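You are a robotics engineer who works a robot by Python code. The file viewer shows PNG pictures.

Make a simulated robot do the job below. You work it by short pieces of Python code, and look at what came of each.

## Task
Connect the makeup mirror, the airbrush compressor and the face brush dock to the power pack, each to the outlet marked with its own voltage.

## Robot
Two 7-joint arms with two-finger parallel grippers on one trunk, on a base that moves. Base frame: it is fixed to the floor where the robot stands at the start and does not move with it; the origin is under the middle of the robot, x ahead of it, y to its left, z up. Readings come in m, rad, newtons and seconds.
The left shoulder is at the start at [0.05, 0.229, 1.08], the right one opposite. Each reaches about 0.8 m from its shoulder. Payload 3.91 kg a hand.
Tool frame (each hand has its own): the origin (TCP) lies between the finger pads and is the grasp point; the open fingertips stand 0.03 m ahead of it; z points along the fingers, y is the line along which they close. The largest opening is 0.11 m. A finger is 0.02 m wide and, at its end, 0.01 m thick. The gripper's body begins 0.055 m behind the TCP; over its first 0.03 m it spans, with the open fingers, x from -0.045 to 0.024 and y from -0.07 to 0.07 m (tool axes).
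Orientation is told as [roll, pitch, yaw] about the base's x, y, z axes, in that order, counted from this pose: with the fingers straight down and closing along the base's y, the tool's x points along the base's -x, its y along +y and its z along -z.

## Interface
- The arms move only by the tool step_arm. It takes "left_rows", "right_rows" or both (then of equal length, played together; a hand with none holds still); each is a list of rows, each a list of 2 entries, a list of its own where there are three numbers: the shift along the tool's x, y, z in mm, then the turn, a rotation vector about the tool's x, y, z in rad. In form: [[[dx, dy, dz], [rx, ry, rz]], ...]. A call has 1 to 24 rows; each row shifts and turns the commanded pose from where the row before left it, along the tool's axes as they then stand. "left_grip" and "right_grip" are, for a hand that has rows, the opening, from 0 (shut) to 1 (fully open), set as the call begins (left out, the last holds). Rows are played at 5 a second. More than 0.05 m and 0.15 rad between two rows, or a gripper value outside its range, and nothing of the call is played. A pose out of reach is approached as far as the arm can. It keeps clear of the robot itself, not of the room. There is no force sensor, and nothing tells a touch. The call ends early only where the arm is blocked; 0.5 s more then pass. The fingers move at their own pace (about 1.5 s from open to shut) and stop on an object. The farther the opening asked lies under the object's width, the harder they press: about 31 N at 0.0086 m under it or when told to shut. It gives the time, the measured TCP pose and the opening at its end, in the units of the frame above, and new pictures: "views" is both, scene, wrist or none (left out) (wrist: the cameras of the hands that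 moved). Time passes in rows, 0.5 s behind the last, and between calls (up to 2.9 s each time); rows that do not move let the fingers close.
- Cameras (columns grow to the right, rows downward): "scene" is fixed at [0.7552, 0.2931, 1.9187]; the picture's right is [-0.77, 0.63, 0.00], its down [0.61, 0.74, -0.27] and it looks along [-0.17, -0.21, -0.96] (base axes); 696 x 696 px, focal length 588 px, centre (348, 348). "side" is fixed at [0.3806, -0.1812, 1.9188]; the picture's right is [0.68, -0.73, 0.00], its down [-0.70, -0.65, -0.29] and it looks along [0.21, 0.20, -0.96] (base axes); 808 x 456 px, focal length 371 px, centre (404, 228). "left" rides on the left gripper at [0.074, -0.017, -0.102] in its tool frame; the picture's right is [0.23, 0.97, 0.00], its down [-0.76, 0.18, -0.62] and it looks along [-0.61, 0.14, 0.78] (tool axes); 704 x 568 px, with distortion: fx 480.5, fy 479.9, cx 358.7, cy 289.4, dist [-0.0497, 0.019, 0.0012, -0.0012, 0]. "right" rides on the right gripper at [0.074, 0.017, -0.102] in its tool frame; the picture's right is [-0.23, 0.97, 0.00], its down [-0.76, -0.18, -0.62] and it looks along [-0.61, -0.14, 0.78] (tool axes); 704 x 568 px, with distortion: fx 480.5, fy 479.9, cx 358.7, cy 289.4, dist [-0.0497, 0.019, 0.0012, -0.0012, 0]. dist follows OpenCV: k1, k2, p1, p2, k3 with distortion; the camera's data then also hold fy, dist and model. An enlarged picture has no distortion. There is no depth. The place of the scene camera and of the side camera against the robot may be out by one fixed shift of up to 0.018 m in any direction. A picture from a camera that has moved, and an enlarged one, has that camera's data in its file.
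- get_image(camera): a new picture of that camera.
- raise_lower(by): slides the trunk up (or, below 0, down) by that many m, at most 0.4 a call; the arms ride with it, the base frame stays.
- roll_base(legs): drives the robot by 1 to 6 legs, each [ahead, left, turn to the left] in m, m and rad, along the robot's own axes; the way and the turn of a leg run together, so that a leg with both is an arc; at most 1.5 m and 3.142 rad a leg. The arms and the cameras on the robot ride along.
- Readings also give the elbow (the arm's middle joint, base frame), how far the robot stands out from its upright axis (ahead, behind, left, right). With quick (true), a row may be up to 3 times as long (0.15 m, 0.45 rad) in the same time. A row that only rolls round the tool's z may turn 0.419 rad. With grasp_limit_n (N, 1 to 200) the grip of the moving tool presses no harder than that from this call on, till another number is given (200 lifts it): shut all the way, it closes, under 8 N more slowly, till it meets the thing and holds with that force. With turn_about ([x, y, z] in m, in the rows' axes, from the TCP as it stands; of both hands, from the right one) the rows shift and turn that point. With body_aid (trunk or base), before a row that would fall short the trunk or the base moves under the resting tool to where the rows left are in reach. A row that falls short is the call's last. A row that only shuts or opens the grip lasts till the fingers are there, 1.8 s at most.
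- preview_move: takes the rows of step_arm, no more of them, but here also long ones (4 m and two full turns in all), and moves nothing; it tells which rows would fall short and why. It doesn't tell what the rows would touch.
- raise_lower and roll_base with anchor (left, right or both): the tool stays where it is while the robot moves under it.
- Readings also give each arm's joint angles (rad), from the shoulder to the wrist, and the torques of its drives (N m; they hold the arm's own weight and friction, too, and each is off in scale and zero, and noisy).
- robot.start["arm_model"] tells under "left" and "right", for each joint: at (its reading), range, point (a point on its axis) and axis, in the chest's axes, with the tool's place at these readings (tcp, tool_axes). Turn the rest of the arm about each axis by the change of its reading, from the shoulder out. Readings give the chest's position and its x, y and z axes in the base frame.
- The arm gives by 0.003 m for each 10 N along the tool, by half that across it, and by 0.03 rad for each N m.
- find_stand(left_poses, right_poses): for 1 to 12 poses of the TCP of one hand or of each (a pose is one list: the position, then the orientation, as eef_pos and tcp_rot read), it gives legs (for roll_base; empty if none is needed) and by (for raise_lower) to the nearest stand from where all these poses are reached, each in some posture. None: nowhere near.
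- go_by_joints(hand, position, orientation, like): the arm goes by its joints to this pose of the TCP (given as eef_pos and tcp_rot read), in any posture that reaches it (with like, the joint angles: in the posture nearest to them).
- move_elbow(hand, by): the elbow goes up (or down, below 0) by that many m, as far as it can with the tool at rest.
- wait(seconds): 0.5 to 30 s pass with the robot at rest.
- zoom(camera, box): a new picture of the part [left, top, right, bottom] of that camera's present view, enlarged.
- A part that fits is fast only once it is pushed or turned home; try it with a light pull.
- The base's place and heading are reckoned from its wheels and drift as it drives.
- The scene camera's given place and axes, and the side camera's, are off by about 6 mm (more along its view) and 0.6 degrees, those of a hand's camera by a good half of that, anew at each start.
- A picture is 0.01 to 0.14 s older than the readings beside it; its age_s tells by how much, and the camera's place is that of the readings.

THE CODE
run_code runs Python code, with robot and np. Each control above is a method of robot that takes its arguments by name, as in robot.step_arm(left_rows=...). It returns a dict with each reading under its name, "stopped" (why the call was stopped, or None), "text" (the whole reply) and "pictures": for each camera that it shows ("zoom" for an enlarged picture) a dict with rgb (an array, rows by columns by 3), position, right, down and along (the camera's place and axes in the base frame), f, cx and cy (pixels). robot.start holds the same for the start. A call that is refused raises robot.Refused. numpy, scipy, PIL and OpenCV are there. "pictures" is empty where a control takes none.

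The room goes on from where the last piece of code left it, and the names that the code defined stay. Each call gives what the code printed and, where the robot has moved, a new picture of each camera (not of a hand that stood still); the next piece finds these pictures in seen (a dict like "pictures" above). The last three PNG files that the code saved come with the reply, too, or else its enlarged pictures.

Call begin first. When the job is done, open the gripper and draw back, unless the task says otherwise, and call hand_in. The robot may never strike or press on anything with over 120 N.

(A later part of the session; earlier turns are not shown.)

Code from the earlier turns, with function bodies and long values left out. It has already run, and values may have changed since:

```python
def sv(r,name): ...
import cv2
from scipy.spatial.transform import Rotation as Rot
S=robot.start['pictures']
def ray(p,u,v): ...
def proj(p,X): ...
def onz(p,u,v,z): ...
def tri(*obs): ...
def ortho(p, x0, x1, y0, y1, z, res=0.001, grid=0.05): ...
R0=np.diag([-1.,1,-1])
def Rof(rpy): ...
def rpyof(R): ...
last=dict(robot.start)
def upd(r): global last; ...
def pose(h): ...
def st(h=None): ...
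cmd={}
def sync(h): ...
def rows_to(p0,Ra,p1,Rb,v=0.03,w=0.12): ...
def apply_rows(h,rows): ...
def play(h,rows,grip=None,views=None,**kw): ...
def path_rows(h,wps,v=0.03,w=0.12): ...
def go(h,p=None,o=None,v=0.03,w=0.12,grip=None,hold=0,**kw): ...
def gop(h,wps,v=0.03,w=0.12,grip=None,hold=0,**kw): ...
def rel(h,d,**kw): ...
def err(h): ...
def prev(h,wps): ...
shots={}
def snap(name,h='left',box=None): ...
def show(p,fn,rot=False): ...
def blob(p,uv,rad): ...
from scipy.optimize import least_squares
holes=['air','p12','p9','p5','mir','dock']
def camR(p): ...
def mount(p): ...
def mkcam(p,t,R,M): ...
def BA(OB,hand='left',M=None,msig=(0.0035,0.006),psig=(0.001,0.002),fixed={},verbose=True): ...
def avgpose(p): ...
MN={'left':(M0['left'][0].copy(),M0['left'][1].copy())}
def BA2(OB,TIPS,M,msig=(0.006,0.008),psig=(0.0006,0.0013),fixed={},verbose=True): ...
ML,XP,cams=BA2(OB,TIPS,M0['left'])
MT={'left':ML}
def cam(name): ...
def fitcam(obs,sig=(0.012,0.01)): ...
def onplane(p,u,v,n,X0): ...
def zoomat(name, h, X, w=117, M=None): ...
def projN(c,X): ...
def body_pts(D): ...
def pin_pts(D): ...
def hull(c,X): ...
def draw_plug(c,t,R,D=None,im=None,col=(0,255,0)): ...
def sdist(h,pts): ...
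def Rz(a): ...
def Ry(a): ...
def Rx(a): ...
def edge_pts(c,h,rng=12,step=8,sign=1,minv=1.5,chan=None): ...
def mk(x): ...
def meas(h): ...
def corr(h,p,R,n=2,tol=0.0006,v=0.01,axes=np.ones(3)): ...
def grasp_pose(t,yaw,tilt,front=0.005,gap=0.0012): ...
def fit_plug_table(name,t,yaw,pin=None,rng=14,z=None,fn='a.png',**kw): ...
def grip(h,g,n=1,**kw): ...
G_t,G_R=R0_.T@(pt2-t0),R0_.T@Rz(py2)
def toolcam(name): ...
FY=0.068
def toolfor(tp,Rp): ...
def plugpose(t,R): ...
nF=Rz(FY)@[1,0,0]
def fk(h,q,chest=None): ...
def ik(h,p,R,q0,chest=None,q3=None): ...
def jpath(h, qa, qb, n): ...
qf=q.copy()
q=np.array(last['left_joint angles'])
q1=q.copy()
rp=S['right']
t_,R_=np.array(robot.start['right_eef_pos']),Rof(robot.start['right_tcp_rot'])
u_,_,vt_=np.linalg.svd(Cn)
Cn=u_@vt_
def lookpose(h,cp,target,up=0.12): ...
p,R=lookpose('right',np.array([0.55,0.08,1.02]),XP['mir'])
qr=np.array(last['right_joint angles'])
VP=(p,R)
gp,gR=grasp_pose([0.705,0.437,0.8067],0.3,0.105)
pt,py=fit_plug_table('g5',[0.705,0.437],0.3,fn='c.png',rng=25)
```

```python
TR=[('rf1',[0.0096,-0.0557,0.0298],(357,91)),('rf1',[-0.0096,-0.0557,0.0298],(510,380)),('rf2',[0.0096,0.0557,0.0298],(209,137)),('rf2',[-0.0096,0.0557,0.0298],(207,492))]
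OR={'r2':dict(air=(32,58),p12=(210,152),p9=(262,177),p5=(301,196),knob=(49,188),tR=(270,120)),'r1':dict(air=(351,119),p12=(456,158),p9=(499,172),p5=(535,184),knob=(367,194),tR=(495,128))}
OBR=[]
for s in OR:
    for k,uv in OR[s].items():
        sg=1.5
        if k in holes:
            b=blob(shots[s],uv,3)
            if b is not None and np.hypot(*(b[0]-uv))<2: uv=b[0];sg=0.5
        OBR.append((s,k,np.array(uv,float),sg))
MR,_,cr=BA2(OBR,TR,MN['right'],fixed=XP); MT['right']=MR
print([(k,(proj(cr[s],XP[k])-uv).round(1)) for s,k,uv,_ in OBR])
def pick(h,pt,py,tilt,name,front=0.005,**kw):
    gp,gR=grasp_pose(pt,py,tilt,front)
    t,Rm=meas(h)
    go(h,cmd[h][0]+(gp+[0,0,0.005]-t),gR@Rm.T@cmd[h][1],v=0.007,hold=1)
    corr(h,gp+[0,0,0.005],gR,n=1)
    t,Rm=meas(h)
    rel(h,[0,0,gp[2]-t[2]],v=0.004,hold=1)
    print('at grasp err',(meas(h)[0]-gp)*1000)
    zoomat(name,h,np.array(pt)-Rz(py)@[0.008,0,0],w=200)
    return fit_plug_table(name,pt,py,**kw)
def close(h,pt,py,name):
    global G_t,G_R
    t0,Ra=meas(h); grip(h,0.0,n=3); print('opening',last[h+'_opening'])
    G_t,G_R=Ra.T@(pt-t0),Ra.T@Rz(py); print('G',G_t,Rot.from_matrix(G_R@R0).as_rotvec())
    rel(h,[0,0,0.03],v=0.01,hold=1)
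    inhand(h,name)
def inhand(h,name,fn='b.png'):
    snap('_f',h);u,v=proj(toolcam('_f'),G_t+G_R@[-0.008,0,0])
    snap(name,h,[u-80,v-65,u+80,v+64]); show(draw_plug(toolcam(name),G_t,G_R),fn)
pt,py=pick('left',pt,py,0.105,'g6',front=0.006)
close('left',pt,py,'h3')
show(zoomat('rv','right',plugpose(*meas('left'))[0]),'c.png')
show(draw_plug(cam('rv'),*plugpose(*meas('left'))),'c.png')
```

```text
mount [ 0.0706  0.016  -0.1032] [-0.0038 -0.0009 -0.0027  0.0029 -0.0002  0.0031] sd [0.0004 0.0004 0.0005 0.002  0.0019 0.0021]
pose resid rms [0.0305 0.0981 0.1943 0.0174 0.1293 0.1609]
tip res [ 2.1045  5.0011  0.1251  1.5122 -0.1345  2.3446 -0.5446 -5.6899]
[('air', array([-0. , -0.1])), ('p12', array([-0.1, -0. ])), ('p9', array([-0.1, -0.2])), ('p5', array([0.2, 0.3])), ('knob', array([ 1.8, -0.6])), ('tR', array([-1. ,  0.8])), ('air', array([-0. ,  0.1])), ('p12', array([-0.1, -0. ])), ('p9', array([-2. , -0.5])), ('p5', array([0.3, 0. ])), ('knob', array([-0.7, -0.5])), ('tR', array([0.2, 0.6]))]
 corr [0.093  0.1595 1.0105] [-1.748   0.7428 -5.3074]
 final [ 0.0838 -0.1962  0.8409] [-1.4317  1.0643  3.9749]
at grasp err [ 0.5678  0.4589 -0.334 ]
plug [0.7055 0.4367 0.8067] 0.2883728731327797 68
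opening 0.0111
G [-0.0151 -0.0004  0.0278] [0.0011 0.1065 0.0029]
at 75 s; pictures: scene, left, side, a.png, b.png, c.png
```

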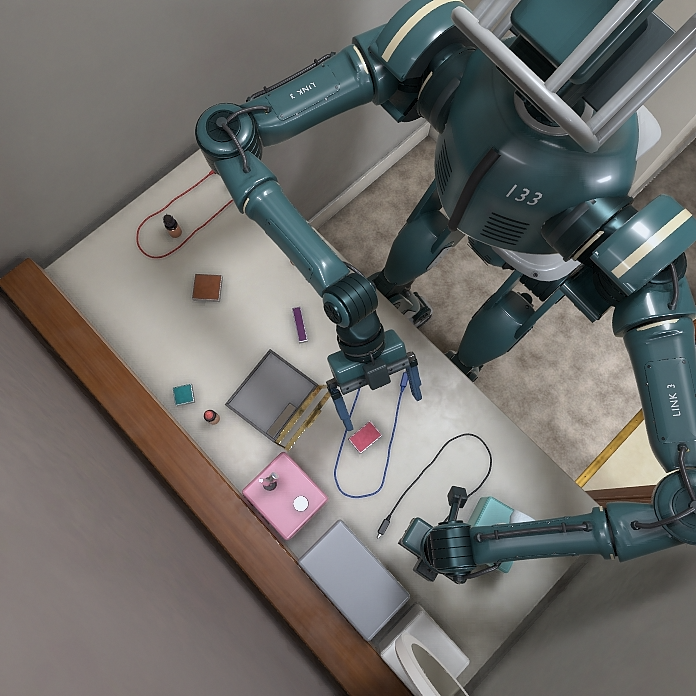

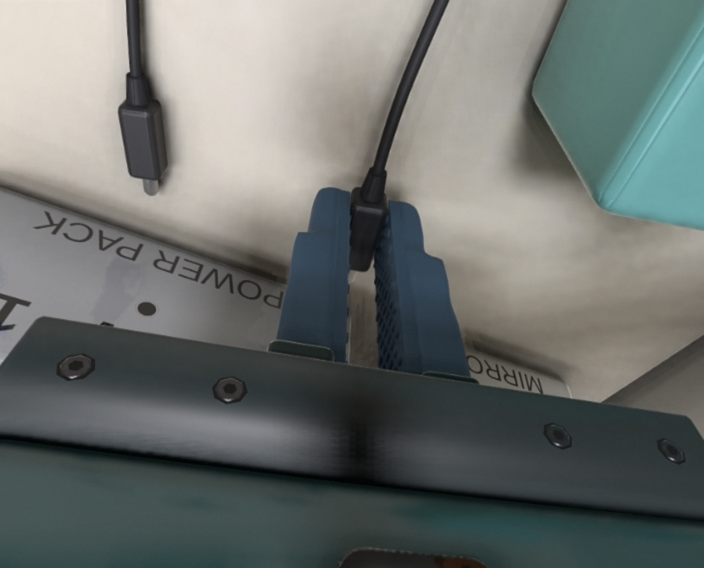

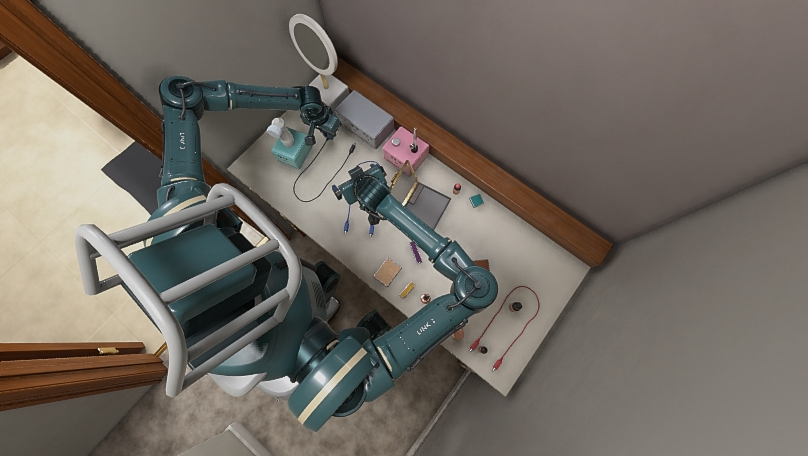

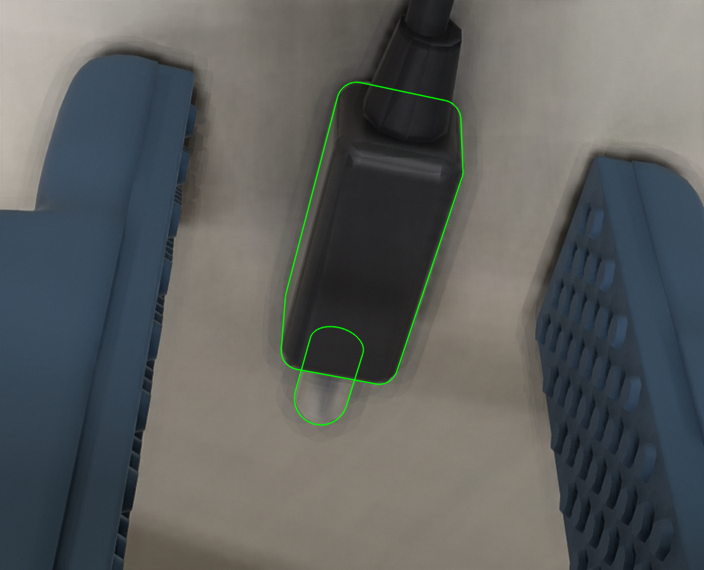

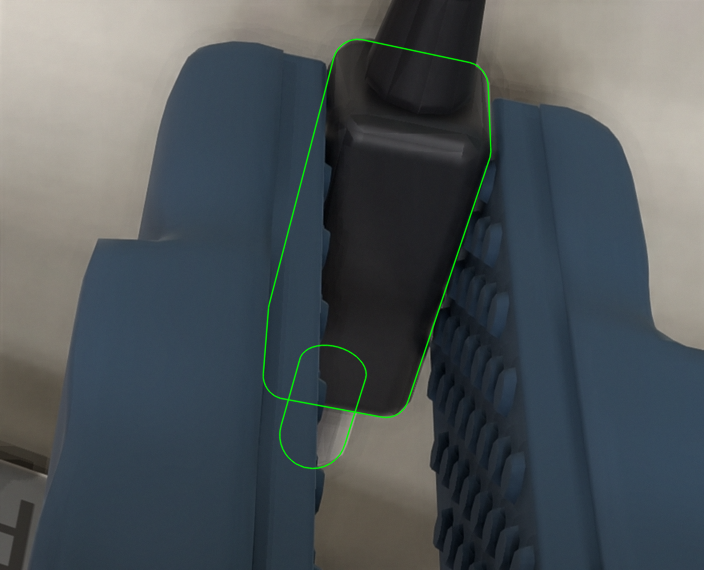

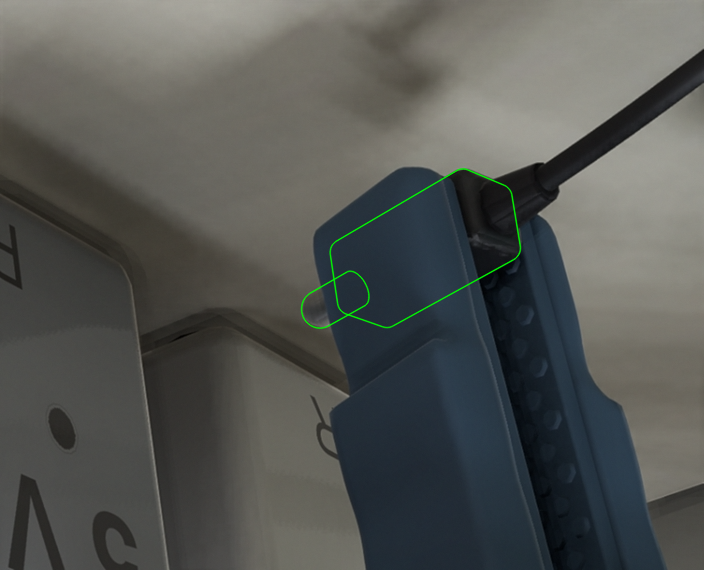

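```python
Rp=Rz(FY)@Rx(-0.17)
w1=toolfor([0.715,0.43,0.925],Rz(0.2))
w2=toolfor([0.728,0.49,0.925],Rp)
w3=toolfor(XP['mir']-0.020*nF+[0,0,0.084],Rp)
prev('left',[w1,w2,w3,toolfor(XP['mir'],Rp)])
gop('left',[w1,w2],v=0.015); st('left')
gop('left',[w3],v=0.012,hold=1); st('left')
show(zoomat('t1','left',XP['mir'],w=240),'a.png')
show(snap('t1r','right',[300,120,620,378]),'b.png')
```

```text
every row is in reach
left [0.7108, 0.4936, 0.9532] [-0.165, -0.103, 0.093] op 0.0111 elb [0.3942, 0.5745, 1.1928] q [1.695, 1.136, -1.881, 1.388, 1.791, -1.236, 0.291]
base [0.1983, 0.0742, -0.001] chest [0.1971, 0.0728, 1.1799] out [0.551, 0.295, 0.563, 0.343] t 78.0
STOPPED stopped in row 3 (left hand): the arm was blocked; the commanded pose is now the measured one
DEVIATION [ 0.0014 -0.0414  0.0015] [ 0.0067  0.0031 -0.0002] time_s: 78.9
left_eef_pos: [0.7108, 0.5056, 0.9525]
left_tcp_rot: [-0.163, -0.102, 0.088]
left_opening: 0.0111
left_joint angles: [1.742, 1.134, -1.941, 1.351, 1.826, -1.236, 0.241]
left_joint torques: [18.98, 1.86, 5.64, -0.55, -0.02, 0.11, 0.35]
left_elbow: [0.3976, 0.573, 1.1936]
right_eef_pos: [0.6008, 0.194, 0.9873]
right_tcp_rot: [-0.003, -0.688, 1.293]
right_opening: 0.11
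right_joint angles: [1.496, 0.269, -1.625, 1.845, -1.897, 0.866, -2.766]
right_joint torques: [11.8, 0.03, 6.49, 0.72, -0.2, -0.51, 0.02]
right_elbow: [0.5489, -0.2197, 1.1518]
left joints allow a turn about the tool's z of: [3.142, -2.793]
trunk travel left (down, up): [-0.396, 0.107]
robot x, y, heading: [0.1983, 0.0742, -0.001]
stands out: [0.552, 0.295, 0.563, 0.343]
chest position: [0.1967, 0.0723, 1.176]
chest axes: [[1.0, -0.0051, -0.0018], [0.0051, 1.0, 0.0011], [0.0018, -0.0011, 1.0]]
stopped in row 3 (left hand): the arm was blocked; the commanded pose is now the measured one
Traceback (most recent call last):
  File "code29", line 8, in <module>
    gop('left',[w3],v=0.012,hold=1); st('left')
    ~~~^^^^^^^^^^^^^^^^^^^^^^^^^^^^
  File "code6", line 45, in gop
    return play(h,path_rows(h,wps,v,w)+[[[0,0,0],[0,0,0]]]*hold,grip,**kw)
  File "code6", line 32, in play
    print('DEVIATION',e,er,r['text']); raise RuntimeError('deviation')
                                       ^^^^^^^^^^^^^^^^^^^^^^^^^^^^^^^
RuntimeError: deviation
at 79 s; pictures: scene, left, side
```

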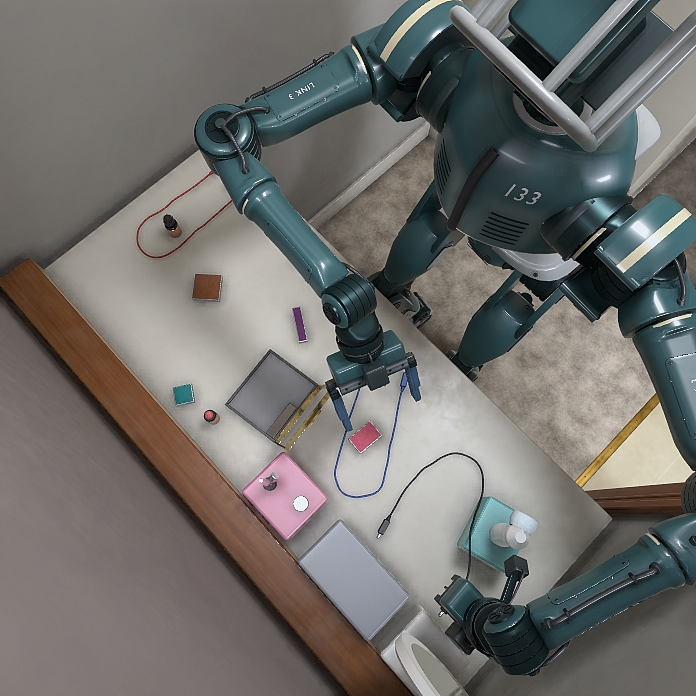

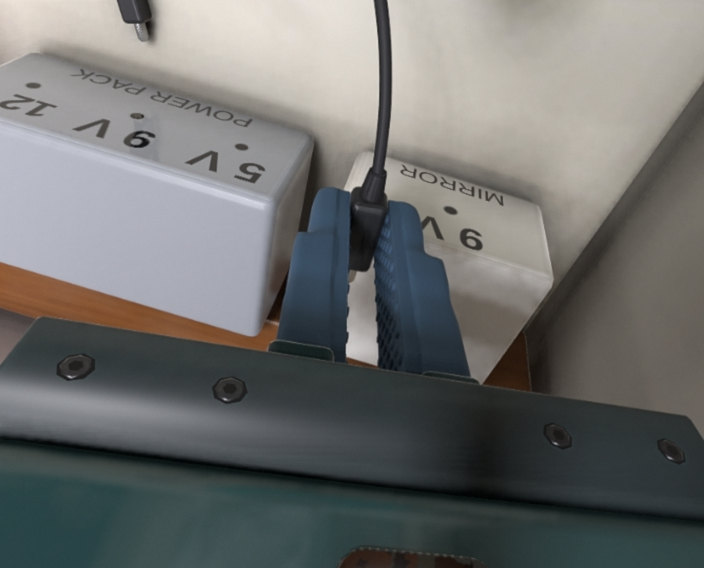

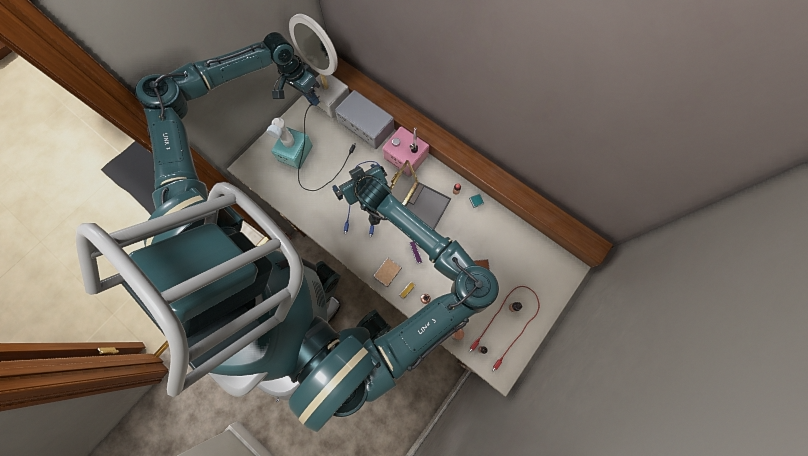

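```python
sync('left')
go('left',*toolfor([0.715,0.44,0.925],Rz(0.15)),v=0.015,hold=1); st('left'); print(last['left_joint torques'])
r=upd(robot.move_elbow(hand='left',by=0.05)); st('left'); print(last['left_joint torques'])
q=np.array(last['left_joint angles'])
for dx,dy in ((0,0),(0.02,-0.05),(0.0,-0.04),(0.03,-0.07)):
  ch=(np.array(last['chest position'])+[dx,dy,0],np.array(last['chest axes']).T)
  for nm,(p,R) in dict(w2=w2,w3=w3,ins=toolfor(XP['mir'],Rp),p9=toolfor(XP['p9'],Rz(FY))).items():
        qq,e,el=ik('left',p,R,q,ch,-1.9)
        print(dx,dy,nm,qq.round(2),round(e,4),el)
```

```text
left [0.6989, 0.4386, 0.9523] [0.0, -0.11, 0.154] op 0.0111 elb [0.4144, 0.5644, 1.2029] q [1.785, 1.065, -1.974, 1.607, 1.599, -1.269, 0.688]
base [0.1983, 0.0742, -0.001] chest [0.196, 0.0739, 1.1773] out [0.541, 0.295, 0.558, 0.342] t 81.3
[16.42, -3.13, 6.45, -0.91, -0.16, 0.11, 0.34]
left [0.6987, 0.4388, 0.9519] [0.0, -0.11, 0.154] op 0.0111 elb [0.4204, 0.5487, 1.2542] q [2.056, 0.965, -2.381, 1.606, 1.775, -1.087, 0.665]
base [0.1982, 0.0742, -0.001] chest [0.196, 0.0734, 1.1767] out [0.541, 0.295, 0.547, 0.342] t 82.5
[16.82, -4.11, 6.11, -1.58, -0.25, 0.06, 0.31]
0 0 w2 [ 1.71  1.14 -1.9   1.39  1.8  -1.23  0.28] 0.0 [0.396  0.5744 1.1909]
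0 0 w3 [ 1.7   1.15 -1.9   1.24  1.85 -1.26  0.11] 0.0 [0.3908 0.5773 1.1888]
0 0 ins [ 1.49  1.02 -1.9   1.03  1.93 -1.1  -0.01] 0.0 [0.4254 0.5557 1.156 ]
0 0 p9 [ 1.53  0.82 -1.9   1.39  1.54 -1.13  0.68] 0.0 [0.4739 0.5138 1.1608]
0.02 -0.05 w2 [ 1.71  1.22 -1.9   1.35  1.82 -1.26  0.15] 0.0 [0.3914 0.5366 1.188 ]
0.02 -0.05 w3 [ 1.7   1.22 -1.9   1.16  1.87 -1.3  -0.03] 0.0 [0.3933 0.5358 1.1863]
0.02 -0.05 ins [ 1.48  1.08 -1.9   0.94  1.98 -1.13 -0.15] 0.0 [0.4312 0.515  1.1546]
0.02 -0.05 p9 [ 1.53  0.95 -1.9   1.44  1.53 -1.12  0.59] 0.0 [0.4637 0.4922 1.1622]
0.0 -0.04 w2 [ 1.7   1.15 -1.9   1.28  1.84 -1.26  0.15] 0.0 [0.3916 0.5368 1.1892]
0.0 -0.04 w3 [ 1.69  1.15 -1.9   1.09  1.89 -1.29 -0.03] 0.0 [0.3934 0.536  1.1869]
0.0 -0.04 ins [ 1.47  1.   -1.9   0.85  2.01 -1.14 -0.17] 0.0 [0.4309 0.5113 1.1512]
0.0 -0.04 p9 [ 1.53  0.88 -1.9   1.35  1.56 -1.12  0.57] 0.0 [0.4609 0.487  1.1609]
0.03 -0.07 w2 [ 1.72  1.26 -1.9   1.33  1.82 -1.27  0.1 ] 0.0 [0.3909 0.521  1.1867]
0.03 -0.07 w3 [ 1.7   1.24 -1.9   1.13  1.88 -1.31 -0.09] 0.0 [0.396  0.519  1.1853]
0.03 -0.07 ins [ 1.47  1.1  -1.9   0.91  2.   -1.14 -0.22] 0.0 [0.4353 0.4985 1.154 ]
0.03 -0.07 p9 [ 1.53  1.01 -1.9   1.46  1.53 -1.12  0.55] 0.0 [0.4599 0.4829 1.1627]
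at 82 s; pictures: scene, left, side
```

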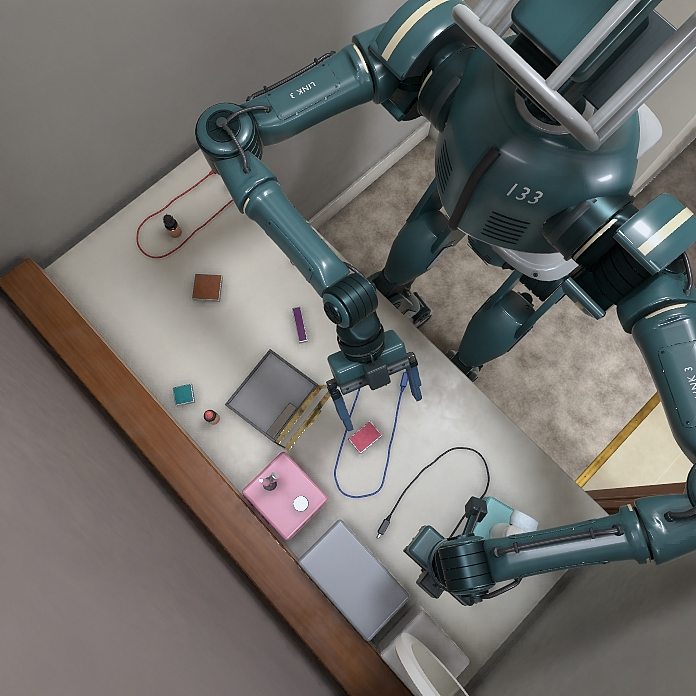

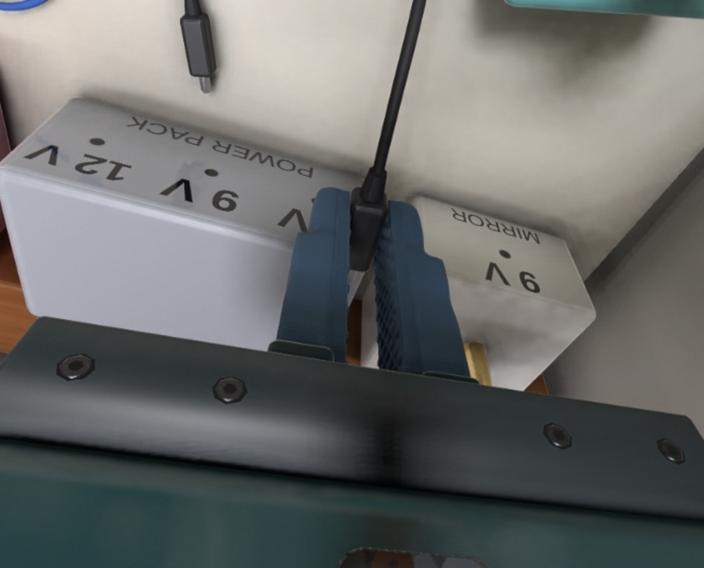

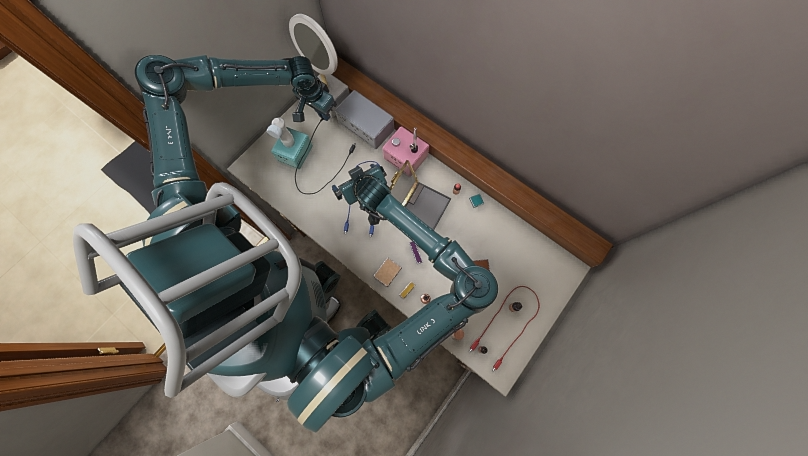

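```python
snap('b0')
r=upd(robot.roll_base(legs=[[0.015,-0.055,0.0]],anchor='both')); sync('left');sync('right'); st()
snap('b1')
def holepix(name,k,X=None):
    c=cam(name);X=XP[k] if X is None else X
    uv=proj(c,X);rad=0.003*c['f']/np.linalg.norm(X-c['position'])*0.8
    b=blob(shots[name],uv,rad);return uv,(None if b is None else b[0])
for nm in('b0','b1'):
    for k in('p12','p9','mir'): print(nm,k,holepix(nm,k))
snap('b1r','right')
for k in('air','p12','p9','p5','mir'): print(k,holepix('b1r',k))
```

```text
left [0.6978, 0.4378, 0.9525] [0.0, -0.111, 0.151] op 0.0111 elb [0.4052, 0.5148, 1.2421] q [2.094, 1.089, -2.414, 1.58, 1.759, -1.115, 0.527]
right [0.5995, 0.1936, 0.9893] [-0.003, -0.687, 1.293] op 0.11 elb [0.5717, -0.2197, 1.151] q [1.492, 0.094, -1.627, 1.74, -1.95, 0.888, -2.677]
base [0.2153, 0.0231, -0.004] chest [0.2106, 0.0181, 1.1784] out [0.525, 0.295, 0.565, 0.295] t 84.6
b0 p12 (array([ 96.8385, 140.3115]), array([ 96.8476, 141.2674]))
b0 p9 (array([211.4843, 171.359 ]), array([210.8677, 172.229 ]))
b0 mir (array([506.0605, 253.4467]), array([504.4906, 253.7696]))
b1 p12 (array([ 99.7797, 143.1009]), array([ 98.0997, 141.0044]))
b1 p9 (array([213.9976, 173.7803]), array([212.0842, 171.7716]))
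b1 mir (array([507.867 , 254.9947]), array([505.9869, 253.0026]))
air (array([34.4429, 60.0956]), array([32.747 , 59.4934]))
p12 (array([211.1521, 153.9157]), array([210.4823, 153.5741]))
p9 (array([262.5075, 178.1125]), array([262.    , 177.9618]))
p5 (array([303.0675, 197.2621]), array([302.6041, 197.1344]))
mir (array([362.8318, 225.6543]), array([362.2731, 225.4834]))
at 85 s; pictures: scene, side
```

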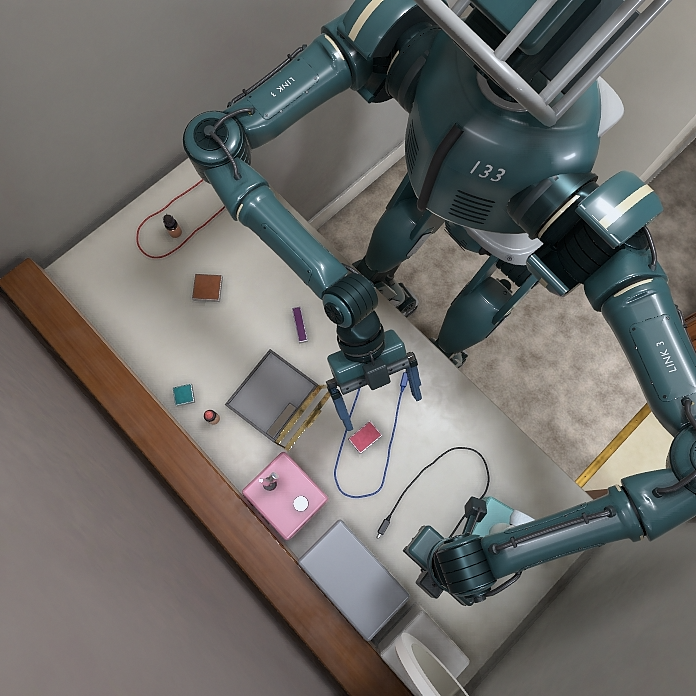

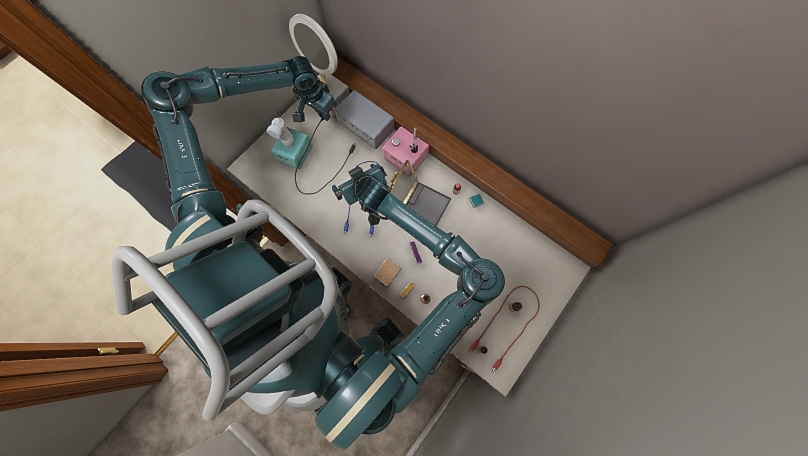

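```python
RES=0.0002
def facegrid(X0,yaw,ext):
    a=np.arange(ext[0],ext[1],RES);b=np.arange(ext[3],ext[2],-RES)
    A,B=np.meshgrid(a,b);ey=Rz(yaw)@[0,-1,0]
    return A[...,None]*ey+B[...,None]*np.array([0,0,1.]),A.shape
def occl(h,name,closed=True):
    # mask of the gripper in the picture (True = free)
    p=shots[name];f=shots['s1' if h=='left' else 'r2']
    poly=np.array([(305,182),(355,186),(362,165),(390,168),(392,196),(424,198),(432,250),(450,255),(484,374),(704,412),(704,568),(0,568),(0,312),(40,312),(264,334),(290,228),(303,226)],float)
    if not closed: poly=np.array([(704,412),(704,568),(0,568),(0,312),(40,312)],float)
    dense=np.concatenate([np.linspace(poly[i],poly[(i+1)%len(poly)],8) for i in range(len(poly))])
    f0=dict(f);f0['position']=np.zeros(3);f0['right'],f0['down'],f0['along']=np.eye(3)
    p0=dict(p);p0['position']=np.zeros(3);p0['right'],p0['down'],p0['along']=np.eye(3)
    uv=projN(p0,np.array([ray(f0,*q)[1] for q in dense]))
    m=np.ones(p['rgb'].shape[:2],np.uint8);cv2.fillPoly(m,[np.round(uv).astype(np.int32)],0);return m
def warp(c,g,X0,Gd,shape):
    uv=projN(c,X0+Gd.reshape(-1,3)).reshape(*shape,2).astype(np.float32)
    return cv2.remap(g,uv[...,0],uv[...,1],cv2.INTER_LINEAR,borderValue=0)
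def norm(w,m):
    m=m.astype(np.float32);bg=cv2.morphologyEx(w*m,cv2.MORPH_DILATE,np.ones((25,25)))
    bg=cv2.GaussianBlur(bg*m,(0,0),8)/np.maximum(cv2.GaussianBlur(m,(0,0),8),1e-3)
    return np.clip(1-w/np.maximum(bg,1),0,1)*m
def gray(p): return cv2.GaussianBlur(p['rgb'].astype(np.float32).mean(2),(0,0),0.7)
TP={}
def mktemplate(key,name,X0,yaw,ext,closed=True,h='left'):
    c=cam(name);Gd,sh=facegrid(X0,yaw,ext)
    m=warp(c,occl(h,name,closed).astype(np.float32),X0,Gd,sh)>0.99
    T=norm(warp(c,gray(c),X0,Gd,sh),m);TP[key]=dict(T=T,m=m,G=Gd,sh=sh,yaw=yaw,ext=ext);return T
def track(key,name,X0,h='left',zsig=0.002,out=None):
    tp=TP[key];c=cam(name);g=gray(c);om=occl(h,name).astype(np.float32);X=np.array(X0,float)
    ax=(X-c['position']);ax/=np.linalg.norm(ax)
    for sg in(8,4,1.5):
        m=(warp(c,om,X,tp['G'],tp['sh'])>0.99)
        me=cv2.erode((m&tp['m']).astype(np.uint8),np.ones((int(3*sg)+5,)*2))>0
        def f(d,ret=False):
            m2=warp(c,om,X+d*1e-3,tp['G'],tp['sh'])>0.99
            w=norm(warp(c,g,X+d*1e-3,tp['G'],tp['sh']),m2)
            a=cv2.GaussianBlur(w,(0,0),sg)[me][::3];b=cv2.GaussianBlur(tp['T'],(0,0),sg)[me][::3]
            k=(a@b)/(a@a)
            if ret: return w,np.corrcoef(a,b)[0,1]
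            return np.concatenate([(k*a-b)/0.05,[(X+d*1e-3-X0)@ax/zsig*3]])
        def J(d): return np.stack([(f(d+e*0.1)-f(d-e*0.1))/0.2 for e in np.eye(3)],1)
        r=least_squares(f,np.zeros(3),jac=J,loss='soft_l1',max_nfev=12)
        w,cc=f(r.x,True);X=X+r.x*1e-3
    if out: show((255-np.clip(np.stack([w,tp['T'],tp['T']],-1)*400,0,255)).astype(np.uint8),out)
    print('track',key,X,'d',(X-X0)*1000,'corr %.2f'%cc,'n',me.sum())
    return X
def refine_hole(name,X,yaw):
    c=cam(name);uv,b=holepix(name,None,X);o,d=ray(c,*b);return o+d*((X-o)@d)
zoomat('tm','left',XP['mir'],w=160)
Xm=refine_hole('tm',XP['mir'],FY);print(Xm,XP['mir'])
T=mktemplate('mir','tm',Xm,FY,(-0.04,0.04,-0.033,0.026))
show((255-np.clip(T*400,0,255)).astype(np.uint8),'a.png')
Rp=Rz(FY)@Rx(-0.14)
w2=toolfor([0.726,0.49,0.925],Rp);w3=toolfor(Xm-0.022*nF+[0,0,0.084],Rp)
gop('left',[w2],v=0.012); st('left');print(last['left_joint torques'])
zoomat('t2','left',Xm,w=240);track('mir','t2',Xm,out='b.png')
```

```text
[0.7474 0.5439 0.8405] [0.7476 0.5449 0.8413]
left [0.7079, 0.494, 0.9505] [-0.142, -0.106, 0.086] op 0.0111 elb [0.3918, 0.5244, 1.2107] q [1.929, 1.176, -2.208, 1.328, 1.913, -1.183, 0.124]
base [0.2153, 0.023, -0.004] chest [0.2108, 0.0165, 1.1753] out [0.533, 0.295, 0.572, 0.295] t 86.7
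[15.17, -4.79, 6.1, -1.31, 0.03, 0.24, 0.29]
track mir [0.7472 0.5444 0.8411] d [-0.2661  0.5047  0.613 ] corr 1.00 n 98358
at 87 s; pictures: scene, left, side, a.png, b.png
```

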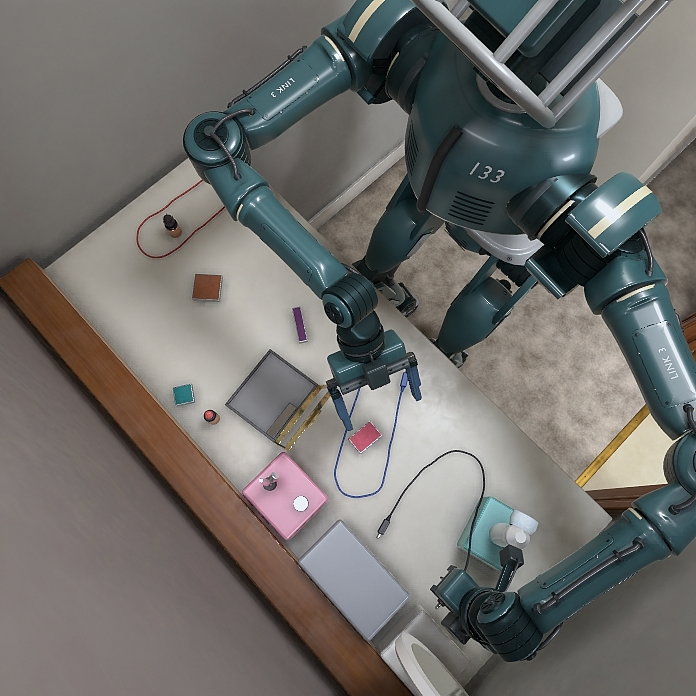

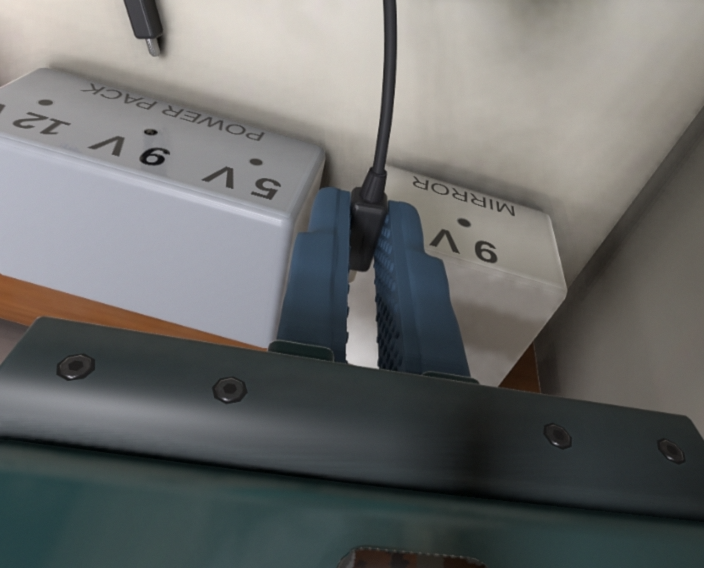

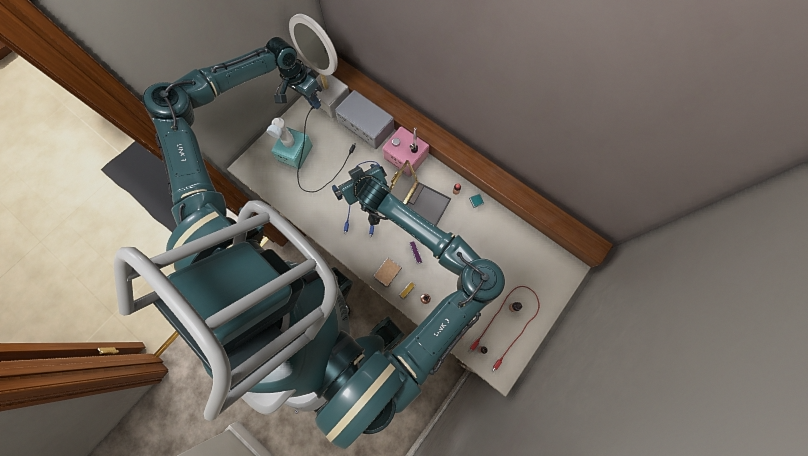

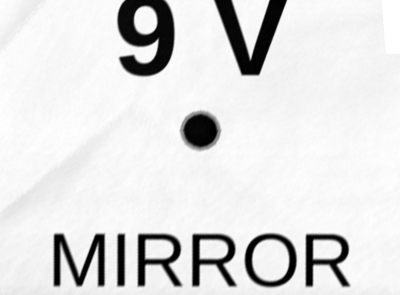

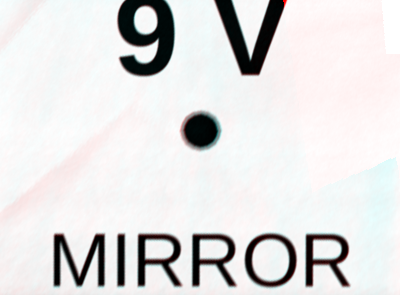

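```python
gop('left',[w3],v=0.008,hold=1); st('left');print(last['left_joint torques'])
gop('left',[toolfor(Xm-0.020*nF+[0,0,0.04],Rp)],v=0.008,hold=1); st('left');print(last['left_joint torques'])
zoomat('t3','left',Xm,w=240);X=track('mir','t3',Xm,out='a.png')
show(snap('t3r','right',[330,150,570,344]),'b.png',rot=True)
show(snap('t3s','scene',[420,480,600,660]),'c.png')
```

```text
left [0.7072, 0.5465, 0.9499] [-0.142, -0.106, 0.086] op 0.0111 elb [0.3956, 0.5276, 1.2034] q [1.868, 1.18, -2.166, 1.143, 1.963, -1.227, -0.058]
base [0.2153, 0.023, -0.004] chest [0.2108, 0.0164, 1.1753] out [0.531, 0.295, 0.603, 0.295] t 88.6
[15.23, -4.88, 5.74, -1.76, 0.09, 0.1, 0.24]
left [0.7116, 0.5465, 0.906] [-0.142, -0.106, 0.086] op 0.0111 elb [0.4081, 0.5181, 1.189] q [1.737, 1.141, -2.147, 1.091, 2.002, -1.133, -0.096]
base [0.2153, 0.023, -0.004] chest [0.2109, 0.0165, 1.1753] out [0.536, 0.295, 0.603, 0.295] t 90.2
[16.3, -3.16, 5.24, -1.47, -0.04, 0.22, 0.35]
track mir [0.7484 0.5446 0.8415] d [0.9409 0.6376 0.9307] corr 0.38 n 21061
at 90 s; pictures: scene, left, side, a.png, b.png, c.png
```

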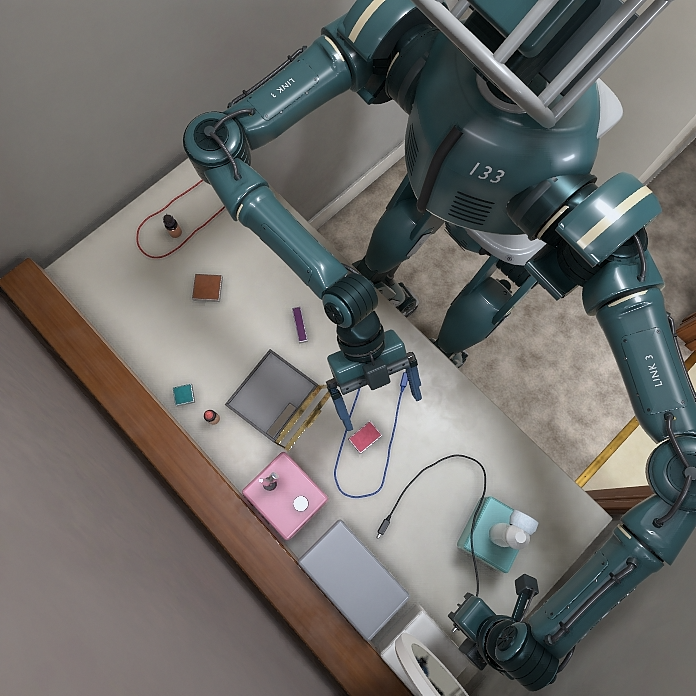

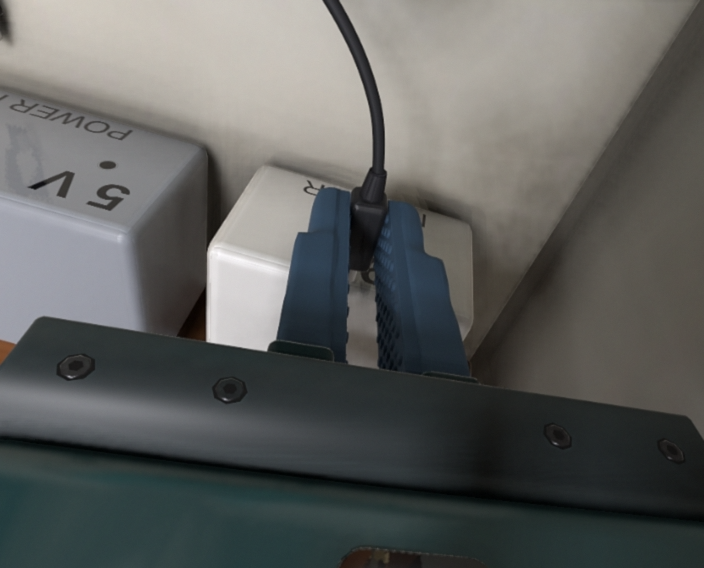

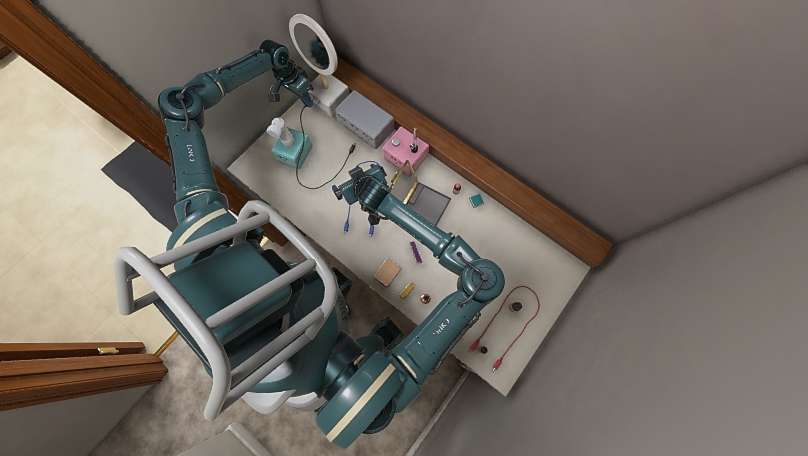

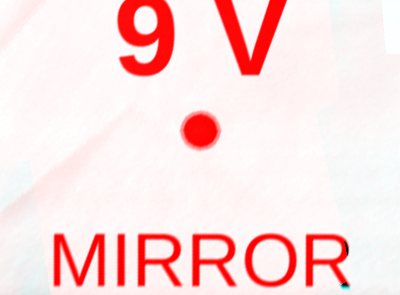

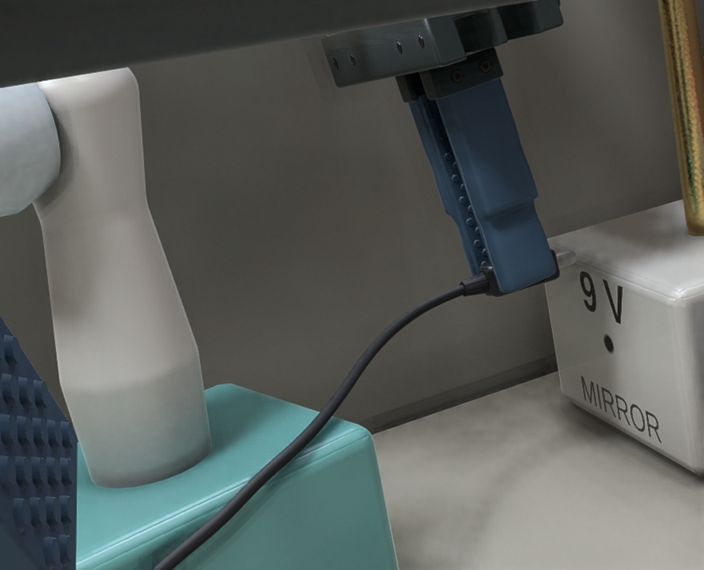

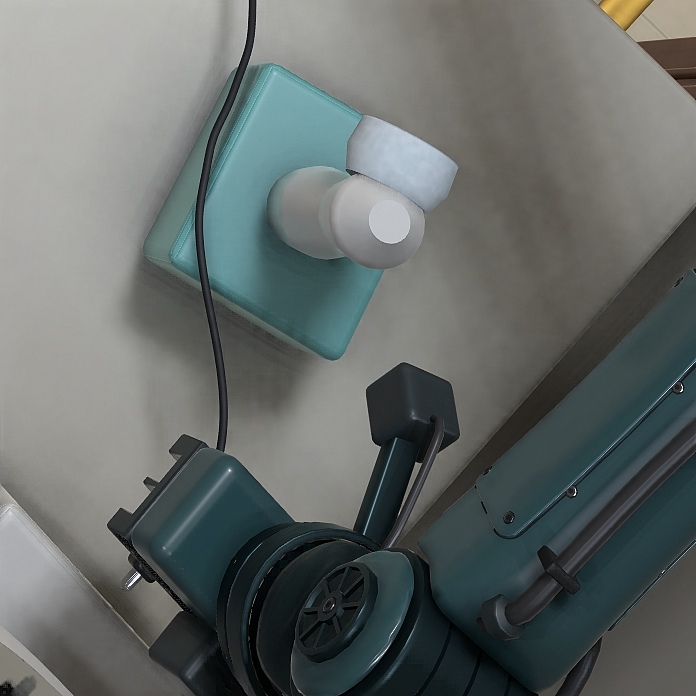

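```python
def rview(name,X,fn='c.png',w=117):
    zoomat(name,'right',X,w=w);c=cam(name)
    tp,Rq=plugpose(*meas('left'))
    im=draw_plug(c,tp,Rq)
    a=projN(c,np.array([tp+Rq@[0.010,0,0],tp+Rq@[0.010+max(0.0005,(X-tp)@Rq[:,0]-0.010),0,0]]))
    cv2.line(im,tuple(np.round(a[0]*16).astype(int)),tuple(np.round(a[1]*16).astype(int)),(255,0,0),1,cv2.LINE_AA,4)
    u,v=proj(c,X);cv2.drawMarker(im,(int(round(u)),int(round(v))),(255,255,0),cv2.MARKER_CROSS,7,1)
    u0=int(np.clip(u-90,0,704-234));v0=int(np.clip(v-110,0,568-190))
    cr=lambda i:cv2.resize(i[v0:v0+190,u0:u0+234],None,fx=3,fy=3,interpolation=cv2.INTER_CUBIC)[::-1,::-1]
    raw=np.clip((c['rgb']/255.)**0.7*280,0,255).astype(np.uint8)
    show(np.hstack([cr(raw),cr(im)]),fn)
    return c
def offs(X,h='left'):
    tp,Rq=plugpose(*meas(h));d=X-tp;yaw=np.arctan2(Rq[1,0],Rq[0,0]);pit=np.arcsin(Rq[2,0])
    s=d@Rq[:,0];e=d-s*Rq[:,0]
    print('front-to-face %.2f lat %.2f up %.2f  yaw %.4f pitch %.4f'%(s*1000,e@(Rz(yaw)@[0,1,0])*1000,e[2]*1000,yaw,pit));return s,e
Xm=np.array([0.7474,0.5444,0.8411])
p,R=toolfor(Xm-0.016*nF,Rp)
go('left',p,R,v=0.008,hold=1);corr('left',p,R,n=1);st('left')
offs(Xm)
rview('rv1',Xm);print(holepix('rv1',None,Xm))
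snap('t4');print(holepix('t4','p5'),holepix('t2_full','p5'),holepix('t2_full',None,Xm))
zoomat('t5','left',Xm,w=300);X=track('mir','t5',Xm,out='a.png');show(shots['t5'],'b.png')
```

```text
corr [-1.5474  0.0708 -0.1691] [ 1.3383  1.3211 -0.0548]
 final [ 0.0111  0.0478 -0.0162] [-3.4816 -3.6145  0.8385]
left [0.7124, 0.5459, 0.8668] [-0.136, -0.102, 0.084] op 0.0111 elb [0.4207, 0.5124, 1.1755] q [1.632, 1.091, -2.161, 1.025, 2.061, -1.047, -0.14]
base [0.2153, 0.023, -0.004] chest [0.2104, 0.0177, 1.1773] out [0.537, 0.295, 0.602, 0.295] t 92.3
front-to-face 16.10 lat -0.02 up 0.11  yaw 0.0672 pitch -0.0034
(array([353.0345, 293.0869]), array([351.899 , 297.0033]))
(array([ 49.7222, 213.0656]), array([ 47.969 , 213.6222])) (array([256.3812, 162.7522]), array([255.5933, 161.5274])) (array([464.0655, 222.9664]), array([463.5877, 222.175 ]))
track mir [0.7508 0.5437 0.8383] d [ 3.3913 -0.7069 -2.8148] corr 0.95 n 20031
at 92 s; pictures: scene, left, side, c.png, a.png, b.png
```

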